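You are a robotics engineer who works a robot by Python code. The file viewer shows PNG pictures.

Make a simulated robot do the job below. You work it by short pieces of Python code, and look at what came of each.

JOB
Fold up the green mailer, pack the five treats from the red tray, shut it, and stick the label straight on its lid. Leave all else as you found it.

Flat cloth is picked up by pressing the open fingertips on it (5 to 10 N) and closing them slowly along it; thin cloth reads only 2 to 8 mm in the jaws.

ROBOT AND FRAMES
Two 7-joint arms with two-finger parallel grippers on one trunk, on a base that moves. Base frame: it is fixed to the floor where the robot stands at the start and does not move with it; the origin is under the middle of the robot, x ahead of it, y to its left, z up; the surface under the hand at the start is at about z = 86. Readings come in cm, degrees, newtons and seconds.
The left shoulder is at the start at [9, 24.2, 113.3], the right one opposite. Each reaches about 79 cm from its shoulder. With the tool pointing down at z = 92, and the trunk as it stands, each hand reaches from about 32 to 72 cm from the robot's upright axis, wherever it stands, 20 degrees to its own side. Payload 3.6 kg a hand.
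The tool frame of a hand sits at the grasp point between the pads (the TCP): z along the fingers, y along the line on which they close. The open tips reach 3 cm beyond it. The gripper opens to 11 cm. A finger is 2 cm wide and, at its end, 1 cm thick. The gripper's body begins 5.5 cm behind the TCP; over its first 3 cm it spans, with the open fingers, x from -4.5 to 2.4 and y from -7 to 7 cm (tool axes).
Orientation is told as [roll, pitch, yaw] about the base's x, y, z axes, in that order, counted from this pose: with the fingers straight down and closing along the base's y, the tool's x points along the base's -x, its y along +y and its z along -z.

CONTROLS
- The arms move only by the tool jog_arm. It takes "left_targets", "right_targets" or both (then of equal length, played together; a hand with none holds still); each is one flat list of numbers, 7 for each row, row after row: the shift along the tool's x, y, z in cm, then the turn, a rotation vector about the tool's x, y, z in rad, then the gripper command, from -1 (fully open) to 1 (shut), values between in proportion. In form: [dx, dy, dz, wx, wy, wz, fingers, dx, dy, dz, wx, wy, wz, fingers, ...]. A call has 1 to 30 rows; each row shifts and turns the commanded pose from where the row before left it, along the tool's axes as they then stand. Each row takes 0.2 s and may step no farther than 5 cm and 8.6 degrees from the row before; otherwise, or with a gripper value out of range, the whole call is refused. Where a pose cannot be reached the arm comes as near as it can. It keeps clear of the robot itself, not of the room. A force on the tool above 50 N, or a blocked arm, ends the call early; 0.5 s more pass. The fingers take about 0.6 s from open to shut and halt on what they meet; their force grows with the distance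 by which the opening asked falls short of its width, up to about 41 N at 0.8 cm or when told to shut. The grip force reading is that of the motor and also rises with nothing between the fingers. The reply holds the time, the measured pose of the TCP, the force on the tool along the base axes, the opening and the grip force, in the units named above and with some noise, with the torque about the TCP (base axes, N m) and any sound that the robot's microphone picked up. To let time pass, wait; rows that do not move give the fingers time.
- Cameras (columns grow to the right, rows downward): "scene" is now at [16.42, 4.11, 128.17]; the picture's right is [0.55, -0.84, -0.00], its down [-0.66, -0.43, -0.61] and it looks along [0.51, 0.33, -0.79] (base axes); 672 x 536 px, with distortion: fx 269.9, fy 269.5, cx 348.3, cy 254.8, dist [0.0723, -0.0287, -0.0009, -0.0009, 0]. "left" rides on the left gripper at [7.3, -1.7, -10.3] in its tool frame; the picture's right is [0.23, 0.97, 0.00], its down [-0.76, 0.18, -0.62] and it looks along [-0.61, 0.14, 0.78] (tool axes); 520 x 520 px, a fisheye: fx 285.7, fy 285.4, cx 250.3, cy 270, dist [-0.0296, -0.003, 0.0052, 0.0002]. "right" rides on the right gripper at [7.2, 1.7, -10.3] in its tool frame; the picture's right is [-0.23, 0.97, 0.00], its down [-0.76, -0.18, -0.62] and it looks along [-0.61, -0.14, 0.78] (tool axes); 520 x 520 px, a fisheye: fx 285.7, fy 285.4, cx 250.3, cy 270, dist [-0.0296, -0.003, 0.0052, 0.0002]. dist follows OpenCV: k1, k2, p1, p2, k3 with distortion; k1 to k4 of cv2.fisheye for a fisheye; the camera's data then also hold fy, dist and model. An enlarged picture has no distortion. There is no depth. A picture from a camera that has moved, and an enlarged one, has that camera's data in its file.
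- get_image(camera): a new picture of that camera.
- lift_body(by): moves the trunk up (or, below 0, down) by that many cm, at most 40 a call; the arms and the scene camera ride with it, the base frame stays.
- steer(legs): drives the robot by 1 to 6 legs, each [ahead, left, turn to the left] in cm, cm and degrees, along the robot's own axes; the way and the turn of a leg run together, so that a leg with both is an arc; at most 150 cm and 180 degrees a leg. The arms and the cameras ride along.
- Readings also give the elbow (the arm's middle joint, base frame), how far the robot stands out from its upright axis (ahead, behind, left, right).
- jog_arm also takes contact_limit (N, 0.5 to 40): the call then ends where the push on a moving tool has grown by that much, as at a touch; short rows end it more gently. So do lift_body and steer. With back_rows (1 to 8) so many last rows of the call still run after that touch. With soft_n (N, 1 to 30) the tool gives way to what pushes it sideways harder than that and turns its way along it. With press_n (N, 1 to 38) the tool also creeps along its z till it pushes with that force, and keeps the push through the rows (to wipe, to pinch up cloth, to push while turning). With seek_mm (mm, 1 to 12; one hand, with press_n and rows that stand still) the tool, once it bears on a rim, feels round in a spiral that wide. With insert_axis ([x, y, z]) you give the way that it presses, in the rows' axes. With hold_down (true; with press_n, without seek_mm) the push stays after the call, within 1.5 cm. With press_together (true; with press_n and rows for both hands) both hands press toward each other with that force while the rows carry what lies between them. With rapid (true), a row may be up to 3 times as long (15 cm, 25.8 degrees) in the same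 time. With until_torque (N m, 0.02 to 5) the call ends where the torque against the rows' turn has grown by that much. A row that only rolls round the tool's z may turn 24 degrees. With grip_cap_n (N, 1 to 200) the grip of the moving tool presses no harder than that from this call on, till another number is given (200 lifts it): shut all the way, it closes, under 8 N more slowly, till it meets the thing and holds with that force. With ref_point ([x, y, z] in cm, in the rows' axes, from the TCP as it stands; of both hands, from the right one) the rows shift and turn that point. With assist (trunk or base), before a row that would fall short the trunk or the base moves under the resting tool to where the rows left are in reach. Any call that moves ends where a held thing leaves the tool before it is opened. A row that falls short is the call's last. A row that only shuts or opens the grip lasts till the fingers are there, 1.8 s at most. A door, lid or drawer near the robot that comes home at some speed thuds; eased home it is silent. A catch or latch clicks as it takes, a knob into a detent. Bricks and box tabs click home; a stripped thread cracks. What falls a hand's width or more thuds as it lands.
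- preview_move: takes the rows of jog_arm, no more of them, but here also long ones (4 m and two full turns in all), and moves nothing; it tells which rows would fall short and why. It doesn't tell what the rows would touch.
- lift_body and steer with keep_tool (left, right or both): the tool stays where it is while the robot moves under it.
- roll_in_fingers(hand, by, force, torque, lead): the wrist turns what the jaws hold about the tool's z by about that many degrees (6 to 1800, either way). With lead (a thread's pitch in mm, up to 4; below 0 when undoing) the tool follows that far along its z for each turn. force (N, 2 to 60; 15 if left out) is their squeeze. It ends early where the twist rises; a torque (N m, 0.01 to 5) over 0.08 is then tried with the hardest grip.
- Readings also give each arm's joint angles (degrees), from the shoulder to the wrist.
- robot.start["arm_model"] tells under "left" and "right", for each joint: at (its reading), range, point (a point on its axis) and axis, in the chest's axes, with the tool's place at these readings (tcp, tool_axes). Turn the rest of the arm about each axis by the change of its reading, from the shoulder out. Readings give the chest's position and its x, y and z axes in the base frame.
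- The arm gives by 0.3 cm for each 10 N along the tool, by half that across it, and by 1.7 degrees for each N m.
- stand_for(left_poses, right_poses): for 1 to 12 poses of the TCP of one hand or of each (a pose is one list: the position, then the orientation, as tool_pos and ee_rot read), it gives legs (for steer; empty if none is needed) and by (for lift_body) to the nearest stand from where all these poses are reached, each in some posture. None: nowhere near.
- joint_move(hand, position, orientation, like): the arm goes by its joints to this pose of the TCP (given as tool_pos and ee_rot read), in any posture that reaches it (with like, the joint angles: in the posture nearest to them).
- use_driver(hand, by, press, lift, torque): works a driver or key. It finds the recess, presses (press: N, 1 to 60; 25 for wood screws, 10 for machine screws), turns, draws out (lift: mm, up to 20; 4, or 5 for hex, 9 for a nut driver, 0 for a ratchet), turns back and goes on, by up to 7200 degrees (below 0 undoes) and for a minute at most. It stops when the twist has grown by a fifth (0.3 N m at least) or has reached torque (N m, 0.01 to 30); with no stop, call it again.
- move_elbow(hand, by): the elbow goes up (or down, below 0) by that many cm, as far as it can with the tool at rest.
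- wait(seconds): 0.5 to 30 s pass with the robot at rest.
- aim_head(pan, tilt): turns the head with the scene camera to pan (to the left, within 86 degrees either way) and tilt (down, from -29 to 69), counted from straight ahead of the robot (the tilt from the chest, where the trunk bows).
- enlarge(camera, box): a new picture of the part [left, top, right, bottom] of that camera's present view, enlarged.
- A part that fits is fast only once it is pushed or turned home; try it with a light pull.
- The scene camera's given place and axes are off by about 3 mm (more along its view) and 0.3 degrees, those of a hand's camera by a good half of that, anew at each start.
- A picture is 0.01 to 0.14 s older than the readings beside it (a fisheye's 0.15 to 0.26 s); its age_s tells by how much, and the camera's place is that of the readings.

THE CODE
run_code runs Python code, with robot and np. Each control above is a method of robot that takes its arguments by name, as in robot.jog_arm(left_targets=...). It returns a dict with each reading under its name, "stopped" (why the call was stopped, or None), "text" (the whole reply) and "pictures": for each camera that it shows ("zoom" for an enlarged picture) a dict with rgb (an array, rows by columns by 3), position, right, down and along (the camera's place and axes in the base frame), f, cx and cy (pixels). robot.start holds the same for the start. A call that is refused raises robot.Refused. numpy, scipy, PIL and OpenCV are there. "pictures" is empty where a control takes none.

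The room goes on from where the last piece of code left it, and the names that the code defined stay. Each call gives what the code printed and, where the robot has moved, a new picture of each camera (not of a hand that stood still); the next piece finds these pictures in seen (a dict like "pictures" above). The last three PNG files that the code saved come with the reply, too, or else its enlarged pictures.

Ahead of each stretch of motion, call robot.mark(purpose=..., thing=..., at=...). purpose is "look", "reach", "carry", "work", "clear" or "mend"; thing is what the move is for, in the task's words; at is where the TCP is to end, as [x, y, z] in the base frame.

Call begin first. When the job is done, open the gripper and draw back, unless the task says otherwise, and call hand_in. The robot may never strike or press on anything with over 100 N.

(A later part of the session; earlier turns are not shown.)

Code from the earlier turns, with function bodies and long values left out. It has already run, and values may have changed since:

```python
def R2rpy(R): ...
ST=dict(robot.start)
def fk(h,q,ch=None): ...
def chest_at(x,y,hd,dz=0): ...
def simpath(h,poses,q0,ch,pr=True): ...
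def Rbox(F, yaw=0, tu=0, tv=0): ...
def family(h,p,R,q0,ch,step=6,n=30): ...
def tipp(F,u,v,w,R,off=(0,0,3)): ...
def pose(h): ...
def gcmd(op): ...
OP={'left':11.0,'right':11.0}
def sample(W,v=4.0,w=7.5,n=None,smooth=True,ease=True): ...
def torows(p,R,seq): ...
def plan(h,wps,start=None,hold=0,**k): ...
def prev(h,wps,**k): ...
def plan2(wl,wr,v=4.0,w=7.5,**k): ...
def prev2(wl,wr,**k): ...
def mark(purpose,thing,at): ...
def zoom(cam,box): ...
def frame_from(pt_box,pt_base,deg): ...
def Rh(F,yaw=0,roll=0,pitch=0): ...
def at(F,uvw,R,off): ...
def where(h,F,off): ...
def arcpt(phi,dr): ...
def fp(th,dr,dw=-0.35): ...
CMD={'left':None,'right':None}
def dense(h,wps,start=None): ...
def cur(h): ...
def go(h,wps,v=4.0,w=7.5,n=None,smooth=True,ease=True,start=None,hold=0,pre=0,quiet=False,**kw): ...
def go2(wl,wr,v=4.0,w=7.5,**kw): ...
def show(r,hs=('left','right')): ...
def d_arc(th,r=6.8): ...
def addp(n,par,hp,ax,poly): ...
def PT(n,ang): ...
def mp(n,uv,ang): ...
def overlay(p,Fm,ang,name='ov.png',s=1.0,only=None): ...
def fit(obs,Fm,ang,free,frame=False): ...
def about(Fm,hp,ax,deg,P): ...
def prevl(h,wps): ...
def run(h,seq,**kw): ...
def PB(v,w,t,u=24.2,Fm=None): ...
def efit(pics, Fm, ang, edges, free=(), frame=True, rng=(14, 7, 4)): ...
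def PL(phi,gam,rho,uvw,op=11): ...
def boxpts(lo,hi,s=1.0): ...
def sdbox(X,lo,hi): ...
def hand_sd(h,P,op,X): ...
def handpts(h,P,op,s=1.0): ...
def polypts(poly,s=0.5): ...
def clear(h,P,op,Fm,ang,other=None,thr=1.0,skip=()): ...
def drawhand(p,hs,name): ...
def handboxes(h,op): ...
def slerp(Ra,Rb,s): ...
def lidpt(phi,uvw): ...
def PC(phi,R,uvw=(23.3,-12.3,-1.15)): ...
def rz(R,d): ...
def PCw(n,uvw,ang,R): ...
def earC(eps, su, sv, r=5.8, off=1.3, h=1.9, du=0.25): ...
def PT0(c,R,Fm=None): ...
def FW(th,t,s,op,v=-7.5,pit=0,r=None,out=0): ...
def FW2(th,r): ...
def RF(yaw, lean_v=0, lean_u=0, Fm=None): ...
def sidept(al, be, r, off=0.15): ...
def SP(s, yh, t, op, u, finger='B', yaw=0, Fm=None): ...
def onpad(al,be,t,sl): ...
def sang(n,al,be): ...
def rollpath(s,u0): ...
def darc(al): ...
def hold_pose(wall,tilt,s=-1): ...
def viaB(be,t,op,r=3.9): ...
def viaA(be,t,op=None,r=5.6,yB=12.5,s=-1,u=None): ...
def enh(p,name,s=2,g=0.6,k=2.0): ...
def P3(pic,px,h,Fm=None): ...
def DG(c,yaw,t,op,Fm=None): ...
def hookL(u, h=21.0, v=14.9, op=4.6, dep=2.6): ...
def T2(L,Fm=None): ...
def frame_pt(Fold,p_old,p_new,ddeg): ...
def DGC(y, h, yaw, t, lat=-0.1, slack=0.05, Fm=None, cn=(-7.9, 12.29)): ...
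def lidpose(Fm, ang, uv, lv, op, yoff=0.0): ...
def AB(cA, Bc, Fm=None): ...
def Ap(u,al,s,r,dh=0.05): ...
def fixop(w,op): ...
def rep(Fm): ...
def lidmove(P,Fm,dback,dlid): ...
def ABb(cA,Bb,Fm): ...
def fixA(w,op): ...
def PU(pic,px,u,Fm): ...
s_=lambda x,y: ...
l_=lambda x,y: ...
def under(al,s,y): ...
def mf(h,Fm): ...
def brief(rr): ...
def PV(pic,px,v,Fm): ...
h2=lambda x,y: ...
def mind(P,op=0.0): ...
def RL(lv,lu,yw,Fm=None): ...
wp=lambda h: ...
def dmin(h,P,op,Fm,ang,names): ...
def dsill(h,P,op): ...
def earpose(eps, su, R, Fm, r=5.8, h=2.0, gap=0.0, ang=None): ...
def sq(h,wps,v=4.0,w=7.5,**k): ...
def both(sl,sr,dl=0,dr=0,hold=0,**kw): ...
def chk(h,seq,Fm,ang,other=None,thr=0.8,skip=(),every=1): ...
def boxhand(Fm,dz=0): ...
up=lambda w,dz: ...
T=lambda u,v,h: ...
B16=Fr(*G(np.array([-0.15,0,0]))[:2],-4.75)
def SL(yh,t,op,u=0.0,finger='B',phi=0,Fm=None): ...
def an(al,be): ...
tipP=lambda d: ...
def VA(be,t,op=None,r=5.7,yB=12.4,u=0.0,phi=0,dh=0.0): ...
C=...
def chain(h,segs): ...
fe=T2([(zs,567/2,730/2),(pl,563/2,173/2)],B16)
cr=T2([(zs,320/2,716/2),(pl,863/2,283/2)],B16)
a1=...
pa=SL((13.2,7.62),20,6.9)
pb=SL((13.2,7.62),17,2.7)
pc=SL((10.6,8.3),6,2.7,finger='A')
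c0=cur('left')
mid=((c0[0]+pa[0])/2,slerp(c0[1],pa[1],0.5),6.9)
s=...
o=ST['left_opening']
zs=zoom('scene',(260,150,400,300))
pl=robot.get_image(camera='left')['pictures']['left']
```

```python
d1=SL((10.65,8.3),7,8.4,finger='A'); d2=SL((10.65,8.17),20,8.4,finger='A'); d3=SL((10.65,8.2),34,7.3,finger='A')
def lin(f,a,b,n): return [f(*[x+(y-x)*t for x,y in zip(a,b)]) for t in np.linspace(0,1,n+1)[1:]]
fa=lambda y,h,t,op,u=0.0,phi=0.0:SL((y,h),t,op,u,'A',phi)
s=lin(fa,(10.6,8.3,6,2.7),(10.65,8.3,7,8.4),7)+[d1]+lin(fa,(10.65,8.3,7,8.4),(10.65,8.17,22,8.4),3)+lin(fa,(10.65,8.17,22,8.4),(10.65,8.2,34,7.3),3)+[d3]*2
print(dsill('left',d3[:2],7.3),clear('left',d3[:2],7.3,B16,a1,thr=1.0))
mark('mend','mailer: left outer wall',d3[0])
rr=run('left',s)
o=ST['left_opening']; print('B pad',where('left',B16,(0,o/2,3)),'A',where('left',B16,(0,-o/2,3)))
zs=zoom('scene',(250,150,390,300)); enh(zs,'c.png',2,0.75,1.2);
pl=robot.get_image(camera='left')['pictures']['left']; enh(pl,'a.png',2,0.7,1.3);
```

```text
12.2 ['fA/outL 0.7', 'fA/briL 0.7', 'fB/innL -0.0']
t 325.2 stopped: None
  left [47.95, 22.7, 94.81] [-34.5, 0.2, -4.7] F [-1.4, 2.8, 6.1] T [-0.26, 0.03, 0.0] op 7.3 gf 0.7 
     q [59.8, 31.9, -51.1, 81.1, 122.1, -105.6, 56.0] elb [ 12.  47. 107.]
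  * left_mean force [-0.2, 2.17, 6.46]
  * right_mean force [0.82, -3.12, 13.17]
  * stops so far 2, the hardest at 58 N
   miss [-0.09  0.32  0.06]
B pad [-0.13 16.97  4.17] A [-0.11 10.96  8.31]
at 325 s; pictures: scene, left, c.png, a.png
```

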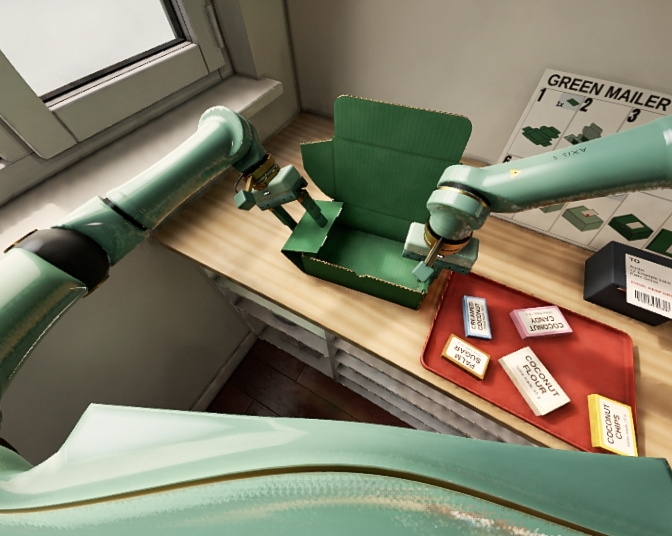

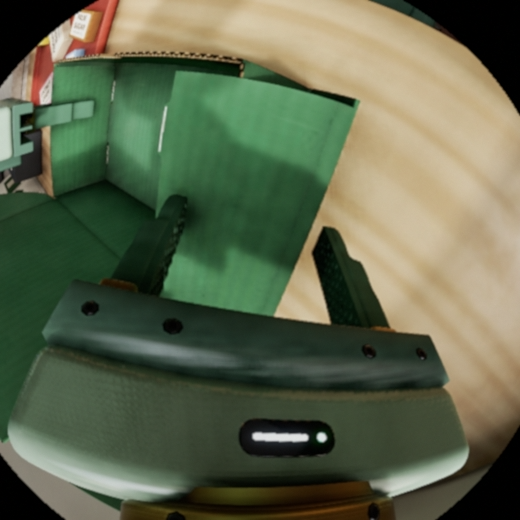

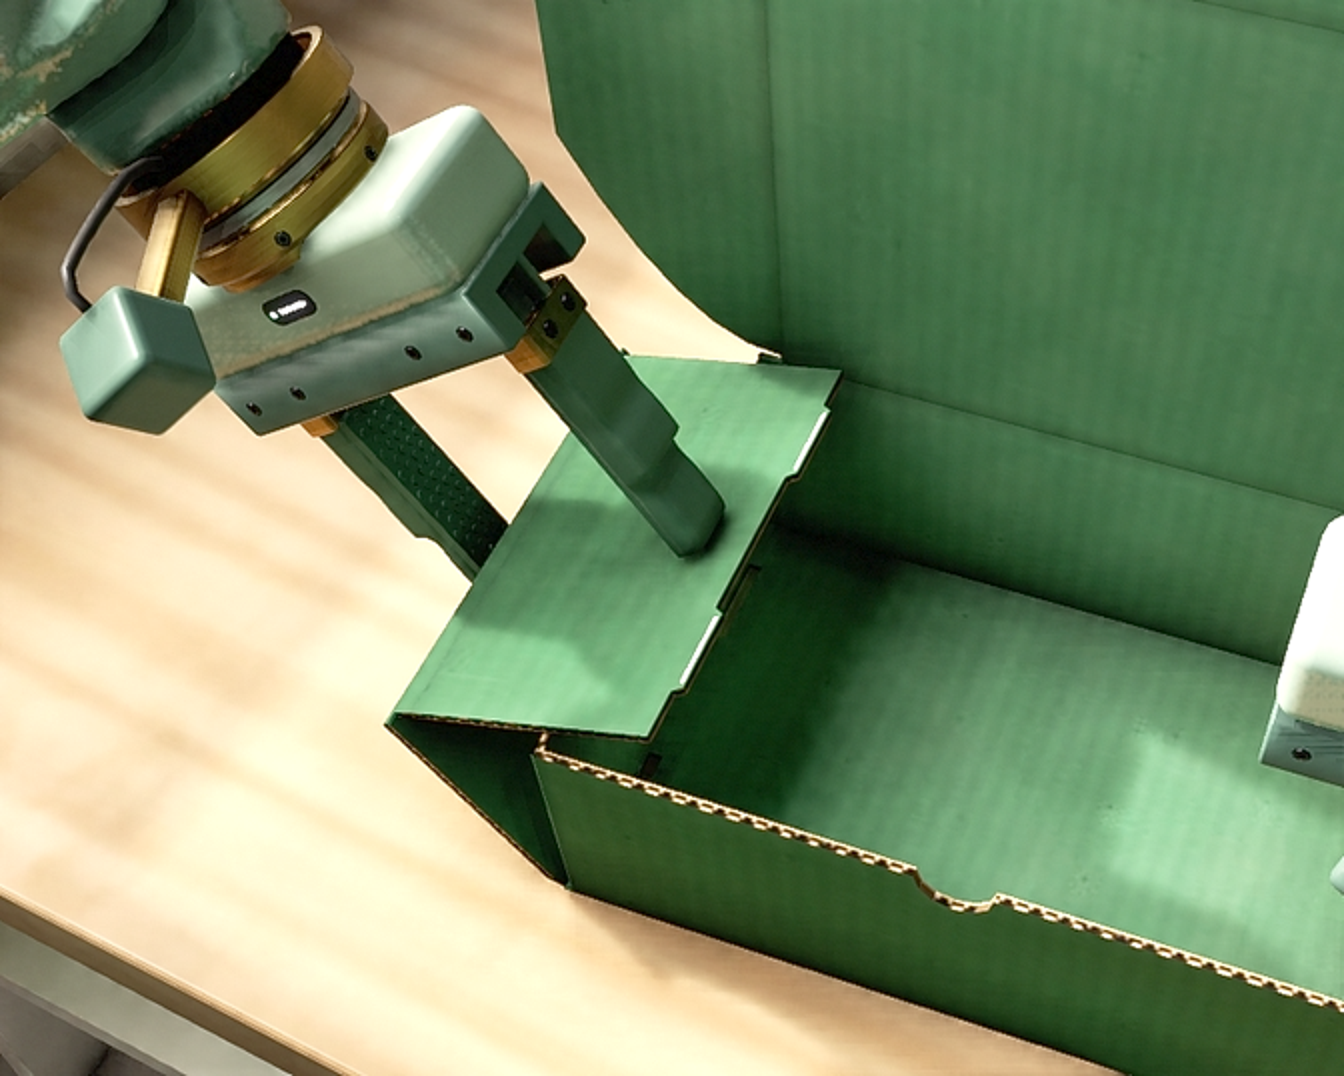

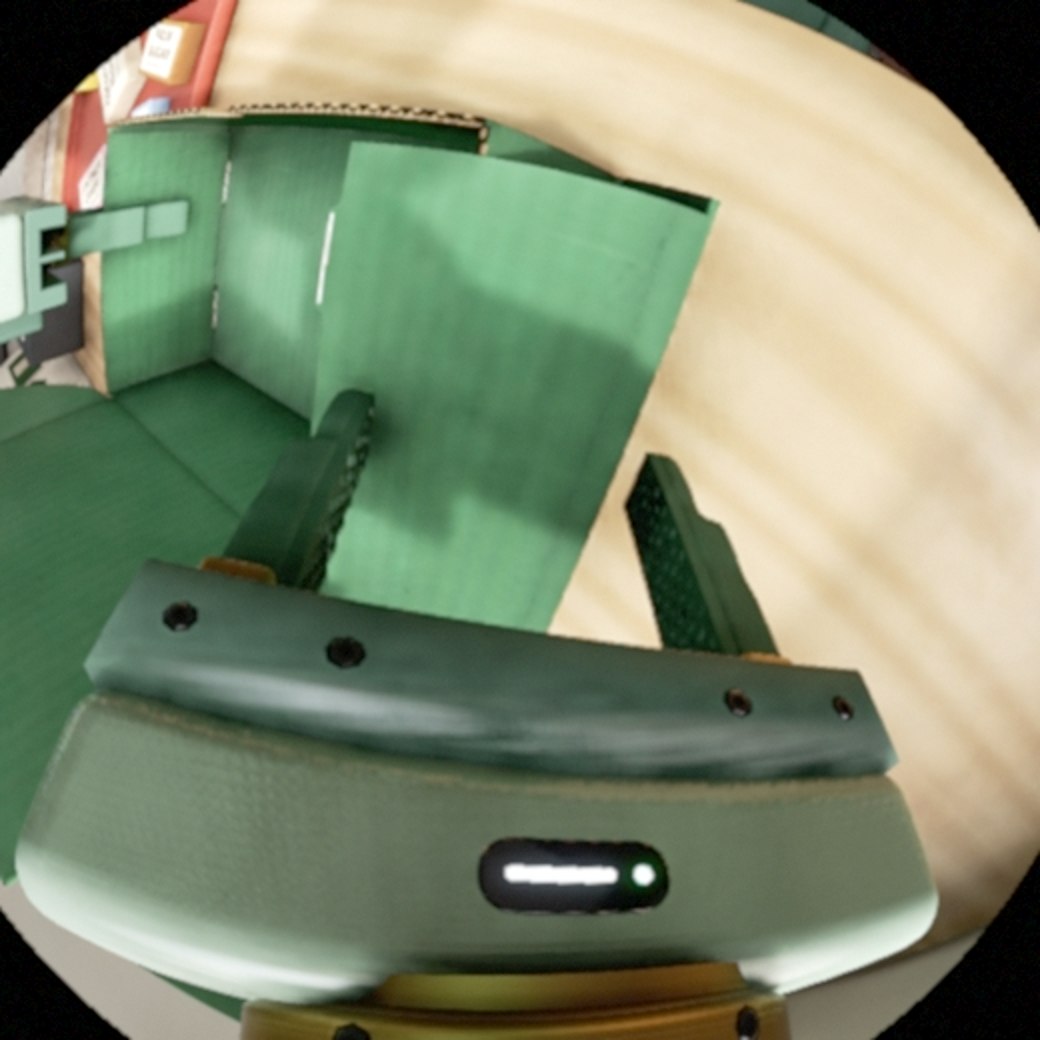

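```python
fb=lambda y,h,t,op,u=0.0,phi=0.0:SL((y,h),t,op,u,'B',phi)
K=[(16.3,4.6,35,6.7),(15.75,5.2,38,6.7),(15.2,5.5,39,6.7),(14.5,5.85,38.5,6.7),(13.75,6.1,37,6.7),(13.0,6.2,34,6.7),(12.45,6.2,31,6.7),(12.2,6.1,28,6.7)]
s=[fb(*K[0])]+[fb(*k) for k in K]+[fb(*K[-1])]*2
mark('work','mailer: left outer wall',s[-1][0])
rr=run('left',s,contact_limit=9)
o=ST['left_opening']; print('B pad',where('left',B16,(0,o/2,3)),'A',where('left',B16,(0,-o/2,3)))
zs=zoom('scene',(260,150,400,300)); enh(zs,'c.png',2,0.75,1.2);
pl=robot.get_image(camera='left')['pictures']['left']; enh(pl,'a.png',2,0.7,1.3);
```

```text
t 328.3 stopped: None
  left [47.6, 17.88, 96.16] [-27.8, 0.1, -4.6] F [-0.5, 2.6, 0.9] T [0.11, 0.02, -0.01] op 6.7 gf 0.9 
     q [64.5, 28.1, -57.3, 86.8, 117.2, -105.9, 68.0] elb [ 14.  46. 108.]
  * left_mean force [-0.58, 2.37, 0.4]
  * right_mean force [0.04, -2.48, 13.93]
  * stops so far 2, the hardest at 58 N
   miss [-0.05  0.19 -0.26]
B pad [-0.08 12.4   5.84] A [-0.05  6.47  8.97]
at 328 s; pictures: scene, left, c.png, a.png
```

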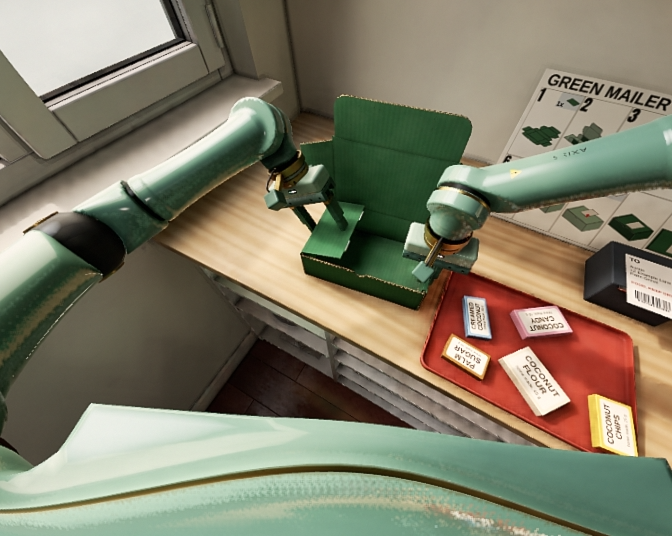

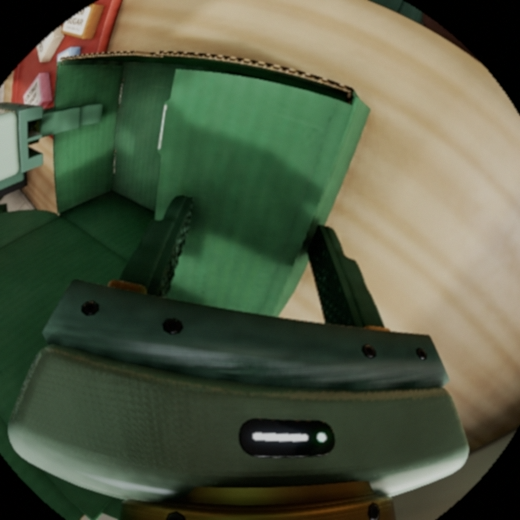

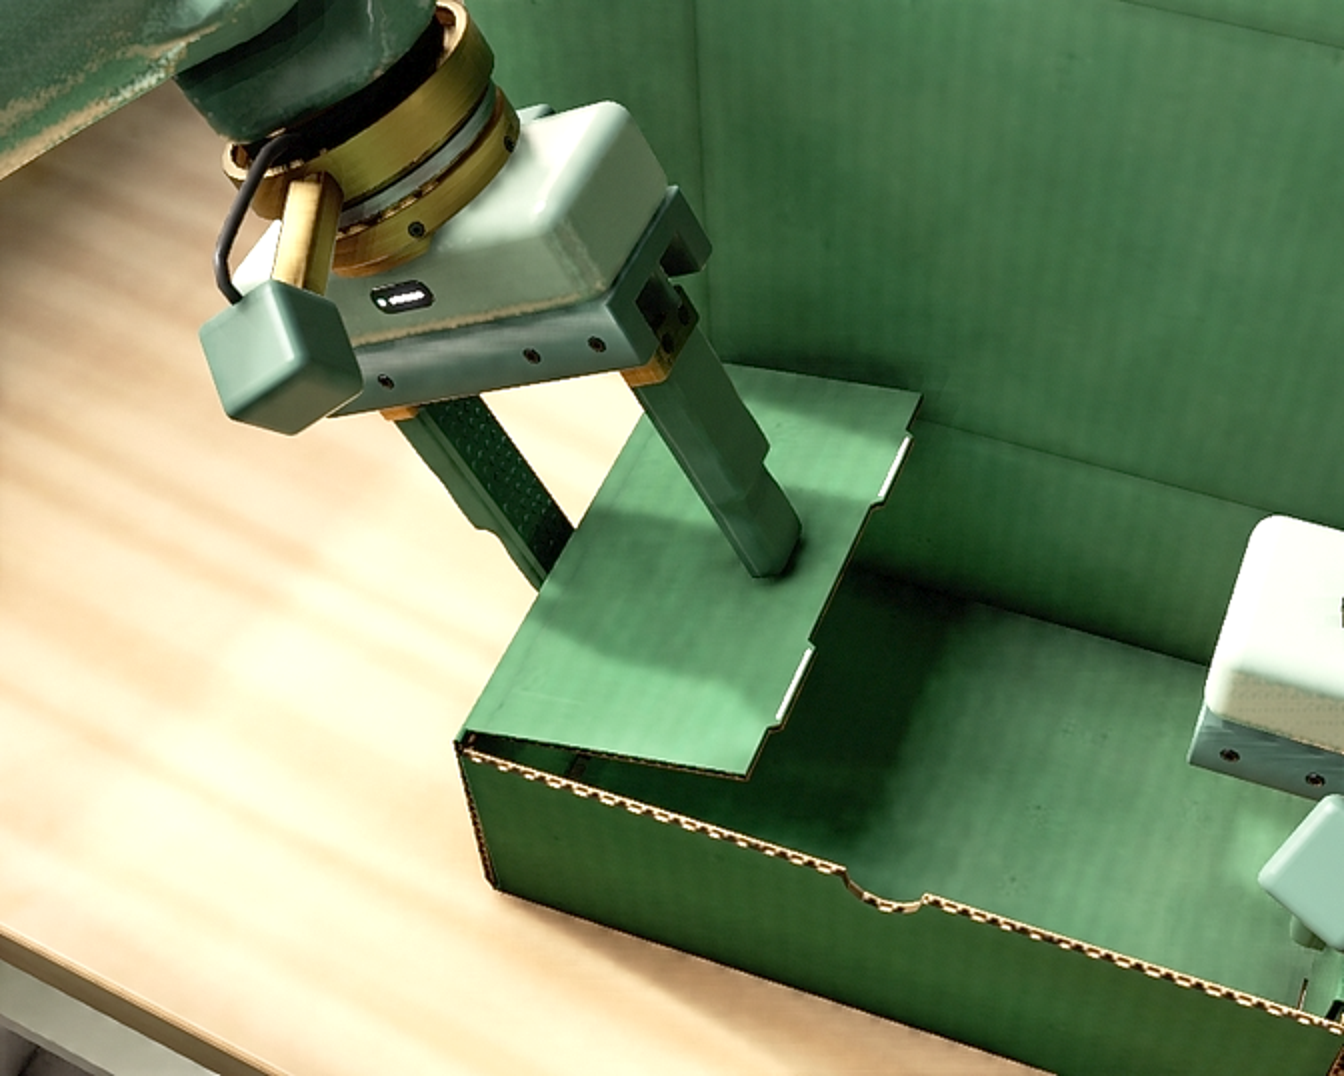

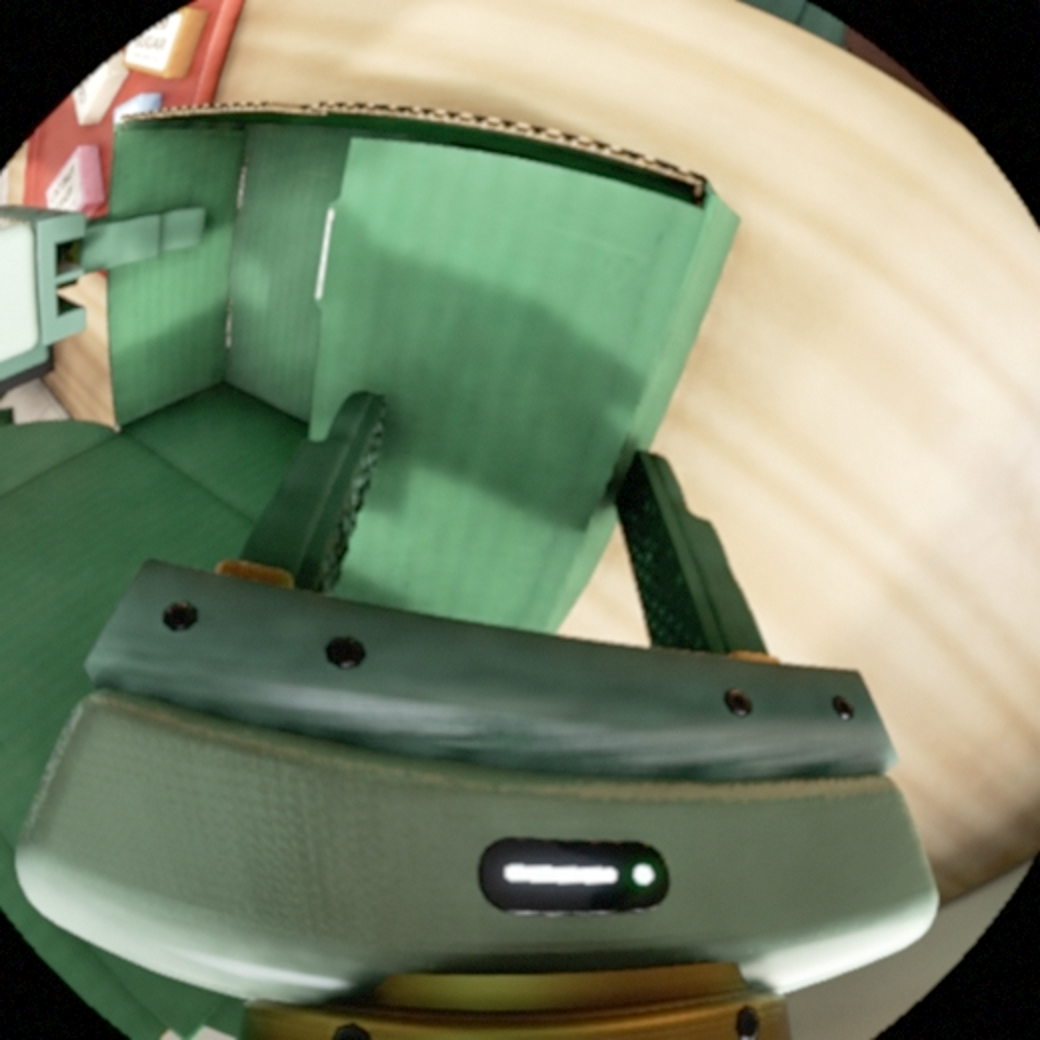

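```python
def RLp(s,hB,u=0.0,phi=0.0,r=5.7,yB=12.15,dy=-0.2):
    A=sidept(90,90+s,r)+np.array([dy,0.1+np.sin(np.radians(phi))*0.6]); d=np.array([yB-A[0],A[1]-hB])
    t=np.degrees(np.arctan2(d[1],d[0])) if hB>0 else -hB
    op=(yB-A[0])/np.cos(np.radians(t))
    return SL(A,t,op,u,'A',phi)
S1=[RLp(0,5.7),RLp(10,5.3),RLp(20,4.9,0.2,2),RLp(30,4.4,0.5,5),RLp(40,-6,0.9,9),RLp(50,-3.5,1.4,13)]
for w in S1: print(np.round(B16.inv(w[0]),2),round(w[2],2),np.round(R2rpy(w[1]),1))
mark('work','mailer: left inner wall',S1[-1][0])
rr=run('left',S1+[S1[-1]]*2,contact_limit=12)
o=ST['left_opening']; print('B pad',where('left',B16,(0,o/2,3)),'A',where('left',B16,(0,-o/2,3)))
zs=zoom('scene',(270,190,390,300)); enh(zs,'c.png',2,0.75,1.2);
pl=robot.get_image(camera='left')['pictures']['left']; enh(pl,'a.png',2,0.7,1.3);
```

```text
[-0.   10.24  9.9 ] 7.01 [-25.    0.   -4.8]
[-0.   10.01  9.28] 6.75 [-20.2   0.   -4.7]
[0.13 9.9  8.65] 6.38 [-15.8  -2.   -4.8]
[0.3  9.93 7.97] 5.92 [-12.8  -5.   -4.8]
[0.48 9.84 7.54] 5.28 [-6.  -9.  -4.7]
[ 0.76 10.04  6.92] 4.6 [ -3.5 -13.   -4.7]
t 330.0 stopped: stopped in row 5 (left hand): the force on the tool changed by as much as was asked; the commanded pose now lies on the row's line, as far along as the tool got
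  left [47.86, 17.43, 94.47] [-14.6, -2.1, -4.7] F [0.5, 4.9, -0.1] T [0.07, -0.02, 0.0] op 5.37 gf 3.4 
     q [66.8, 25.3, -63.1, 89.3, 107.7, -110.0, 76.1] elb [ 16.  45. 109.]
  * stops so far 2, the hardest at 58 N
   miss [-0.49  0.41  1.45]
B pad [ 0.36 12.25  4.79] A [0.32 7.05 6.15]
at 330 s; pictures: scene, left, c.png, a.png
```

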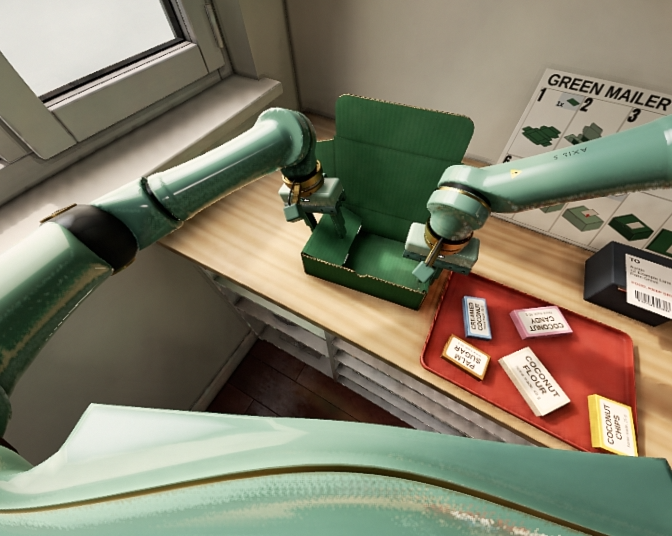

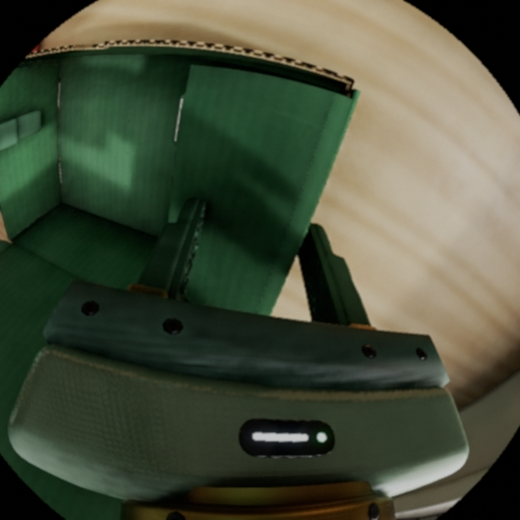

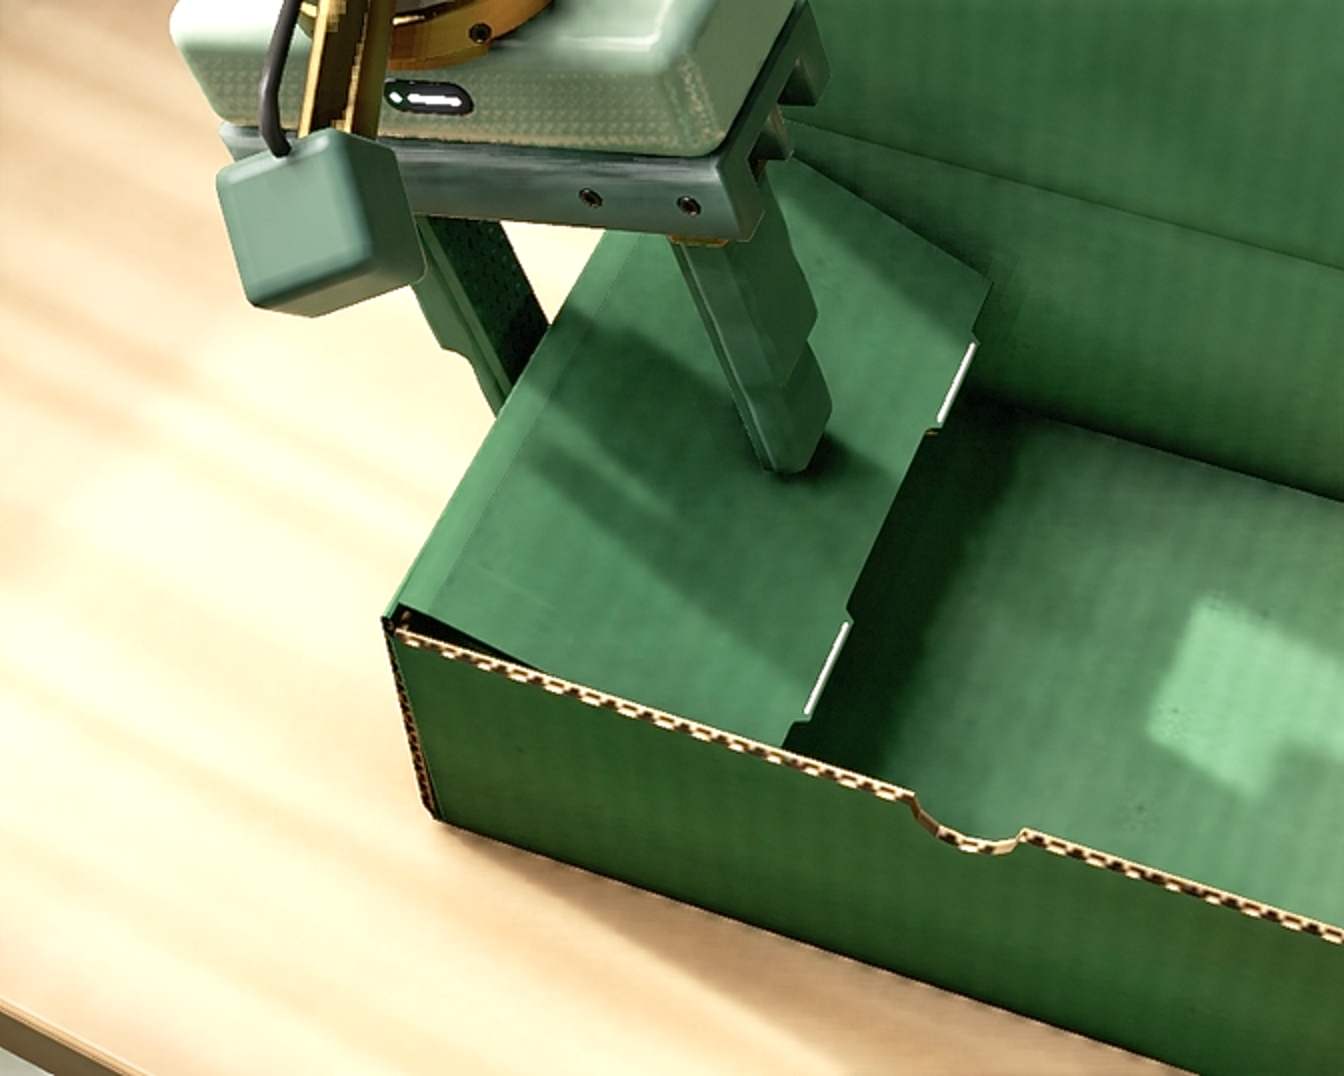

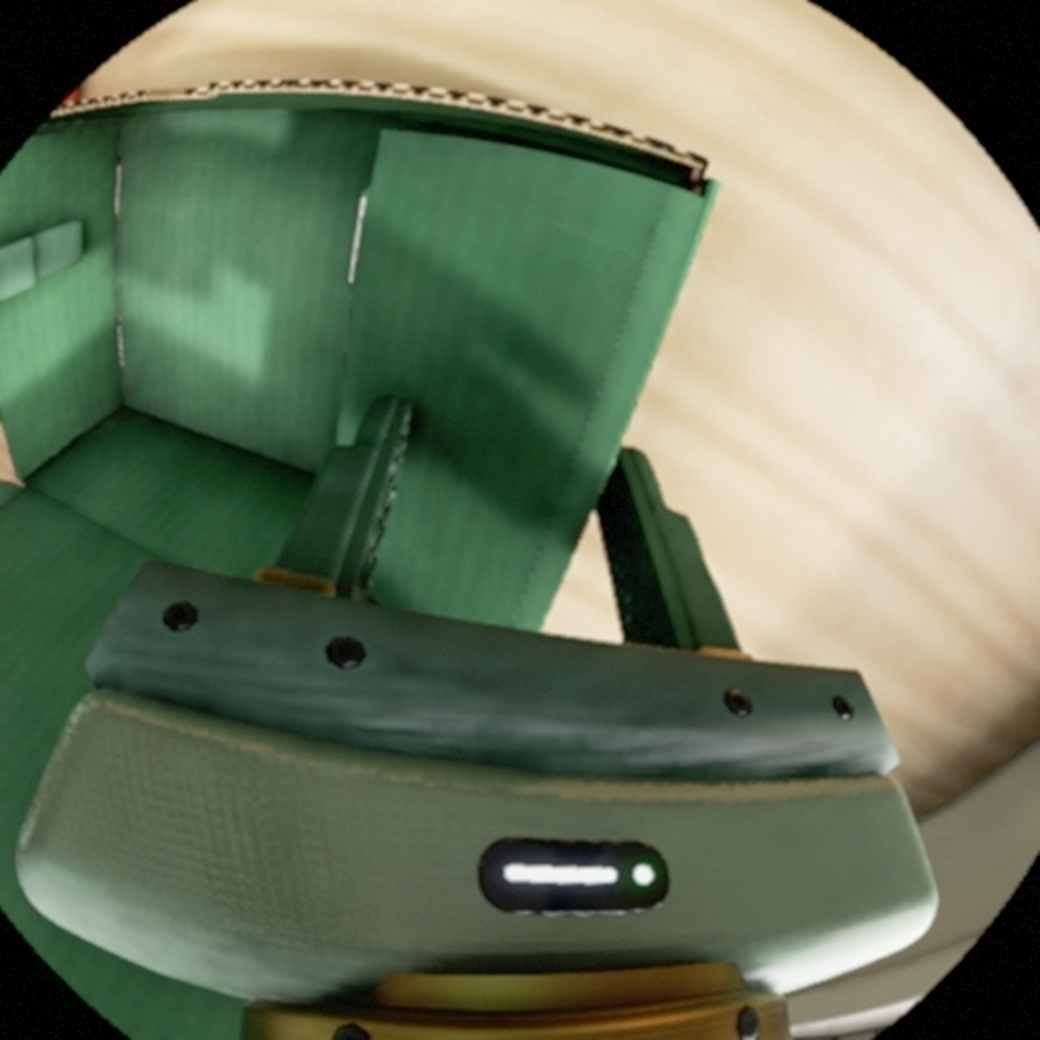

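```python
OP['left']=5.3
k=dict(yB=12.35,dy=0.0)
S2=[RLp(30,4.5,0.5,5,r=5.5,**k),RLp(38,-7,0.8,8,r=5.6,**k),RLp(46,-4.5,1.2,12,r=5.7,**k),RLp(54,-3,1.6,15,r=5.8,**k),RLp(61,-2,2.0,18,r=5.8,**k)]
for w in S2: print(np.round(B16.inv(w[0]),2),round(w[2],2),np.round(R2rpy(w[1]),1))
print(clear('left',S2[-1][:2],S2[-1][2],B16,an(90,151),other=('right',pose('right'),0.9),thr=1.5))
mark('work','mailer: left inner wall',S2[-1][0])
rr=run('left',S2+[S2[-1]]*2)
o=ST['left_opening']; print('B pad',where('left',B16,(0,o/2,3)),'A',where('left',B16,(0,-o/2,3)))
zr=zoom('right',(400,120,520,330)); enh(zr,'c.png',2,0.7,1.4);
pl=robot.get_image(camera='left')['pictures']['left']; enh(pl,'a.png',2,0.7,1.3);
```

```text
[ 0.3  10.23  8.07] 5.75 [-13.1  -5.   -4.8]
[ 0.43 10.07  7.72] 5.33 [-7.  -8.  -4.7]
[ 0.62 10.15  7.16] 4.89 [ -4.5 -12.   -4.7]
[ 0.85 10.33  6.59] 4.35 [ -3.  -15.   -4.7]
[ 1.09 10.57  6.19] 3.77 [ -2.  -18.   -4.8]
['fA/fearL 1.1', 'sA/fearL 0.9', 'fA/bearL 0.4', 'sA/bearL 0.5', 'fA/outL 0.2', 'sA/outL 0.3', 'sA/briL 0.4', 'fB/innL 0.2', 'sA/innL 1.0', 'sB/innL 1.3']
t 332.2 stopped: stopped in row 7 (left hand): the held thing left the tool; the commanded pose is now the measured one
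  left [48.88, 17.31, 92.51] [-1.9, -18.0, -4.6] F [-0.4, -1.2, 2.2] T [-0.08, 0.0, -0.04] op 4.15 gf 1.0 
     q [63.3, 25.9, -67.8, 99.7, 82.1, -105.3, 82.6] elb [ 15.  45. 107.]
  * left_mean force [-1.67, 2.66, 3.72]
  * right_mean force [0.59, -2.84, 1.81]
  * stops so far 2, the hardest at 58 N
   miss [ 0.15 -0.21  0.22]
B pad [ 2.2  12.35  3.49] A [2.17 8.2  3.62]
at 332 s; pictures: scene, left, c.png, a.png
```

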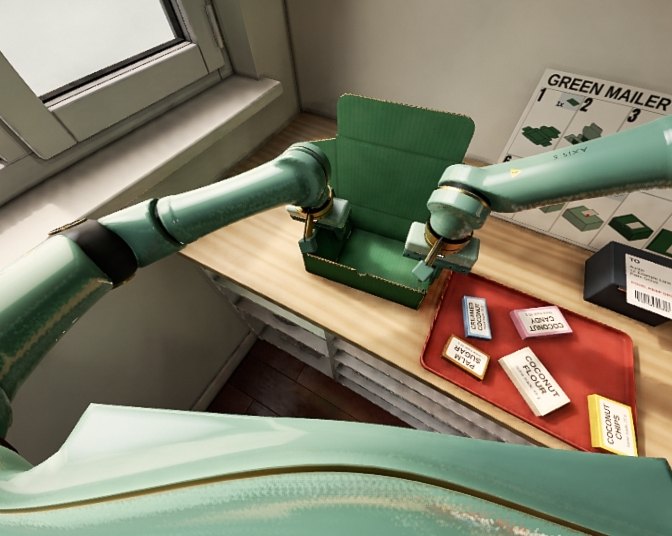

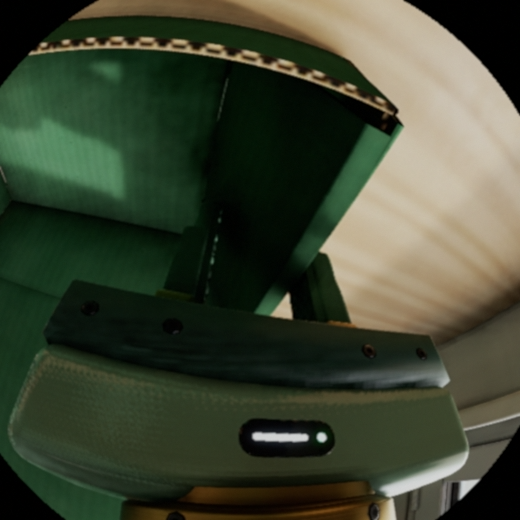

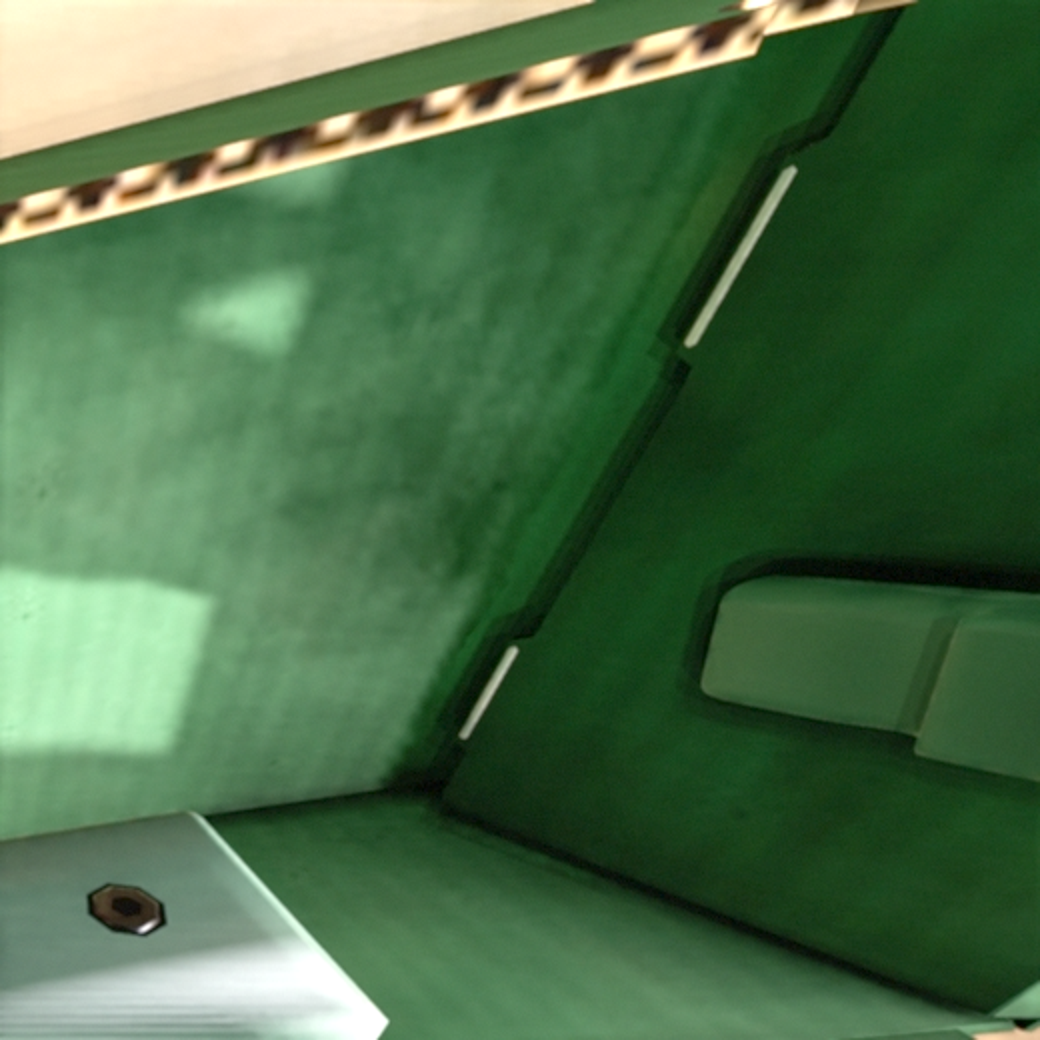

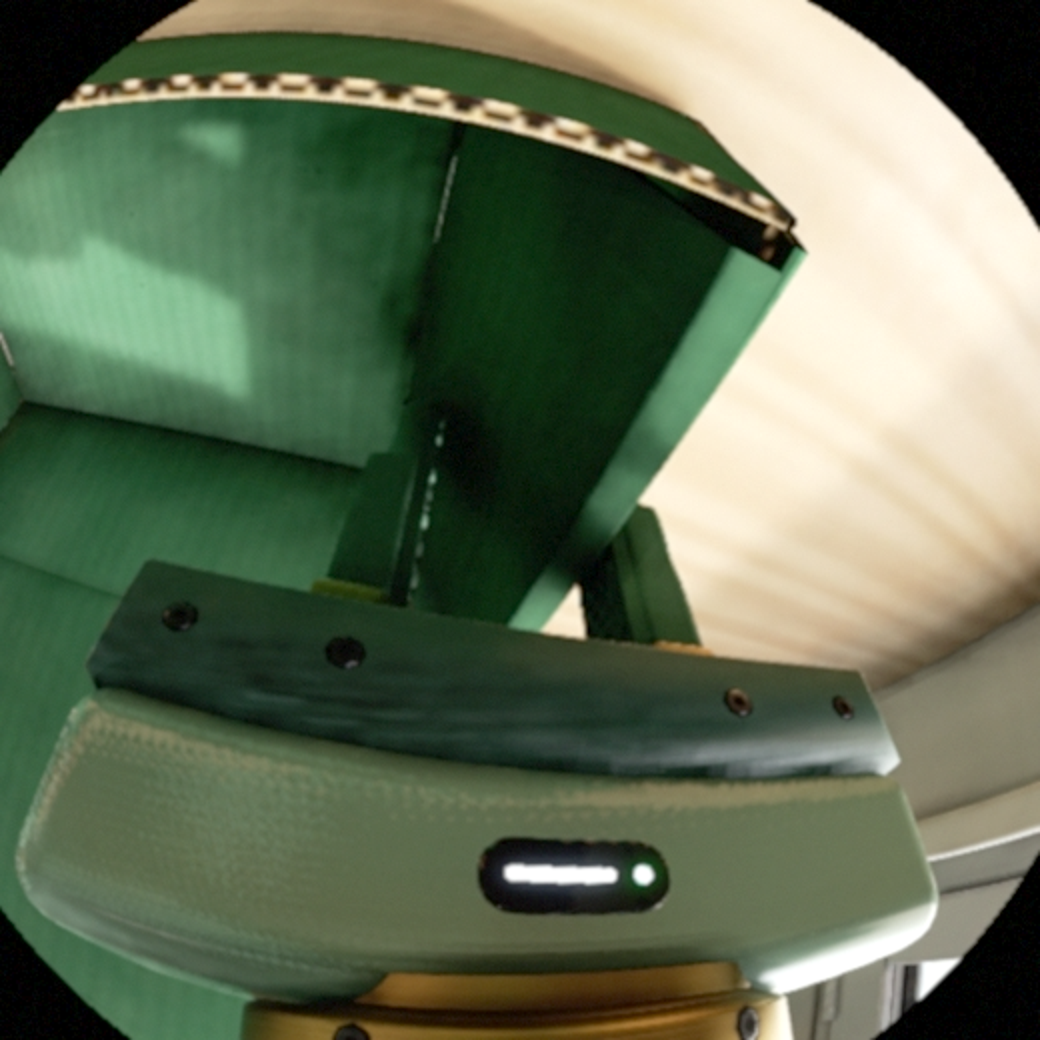

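```python
OP['left']=4.15; CMD['right']=None
k=dict(yB=12.35,dy=0.0)
S3=[RLp(66,-1.5,2.4,20,r=5.8,**k),RLp(74,-1,2.7,22,r=5.85,**k),RLp(81,-0.5,2.9,23,r=5.9,**k)]
Rfl=SL((0,0),0,1,0,'A',23)[1]
FL=lambda h,op,v=11.83:(at(B16,(3.0,v,h),Rfl,(0,0,3)),Rfl,op)
S3+=[FL(2.25,1.45,11.65),FL(2.2,0.75)]
for w in S3: print(np.round(B16.inv(w[0]),2),round(w[2],2),np.round(R2rpy(w[1]),1))
print(clear('left',FL(1.1,1)[:2],1.0,B16,an(90,180),other=('right',pose('right'),0.9),thr=1.5))
mark('work','mailer: left inner wall, tabs into slots',S3[-1][0])
rr=run('left',S3+[S3[-1]]*3,grip_cap_n=14)
o=ST['left_opening']; print('B pad',where('left',B16,(0,o/2,3)),'A',where('left',B16,(0,-o/2,3)))
zr=zoom('right',(440,130,520,300)); enh(zr,'c.png',2,0.7,1.6);
pl=robot.get_image(camera='left')['pictures']['left']; enh(pl,'a.png',2,0.7,1.3);
```

```text
[ 1.39 10.76  5.93] 3.33 [ -1.5 -20.   -4.7]
[ 1.58 11.1   5.54] 2.6 [ -1.  -22.   -4.8]
[ 1.73 11.42  5.29] 1.92 [ -0.5 -23.   -4.8]
[ 1.83 11.65  5.01] 1.45 [  0.  -23.   -4.8]
[ 1.83 11.83  4.96] 0.75 [  0.  -23.   -4.8]
['fA/base 0.5', 'fB/base 0.5', 'sA/fearL 0.5', 'sB/fearL 0.7', 'body/fearL 0.7', 'fA/bearL 0.4', 'fB/bearL 0.6', 'sA/bearL 0.4', 'sB/bearL 0.6', 'fA/outL 0.2', 'fB/outL 0.8', 'sA/outL 0.2', 'sB/outL 0.8', 'body/outL 0.1', 'sA/briL 0.2', 'sB/briL 0.2', 'body/briL -0.0', 'fA/innL 0.8', 'fB/innL 0.2', 'sA/innL 0.8', 'sB/innL 0.2', 'body/innL -0.0', 'table 0.7']
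t 333.9 stopped: None
  left [49.19, 18.16, 91.66] [-1.5, -23.3, -4.5] F [-5.3, -11.9, 11.9] T [-0.64, 0.12, -0.14] op 2.51 gf 11.2 
     q [60.3, 27.9, -67.3, 101.6, 73.4, -99.6, 79.9] elb [ 14.  45. 106.]
  * left_mean force [-5.91, -11.54, 11.73]
  * right_mean force [3.82, 8.55, 0.13]
  * stops so far 2, the hardest at 58 N
   miss [-0.38 -0.56  0.6 ]
B pad [ 2.69 12.43  2.78] A [2.68 9.92 2.84]
at 334 s; pictures: scene, left, c.png, a.png
```

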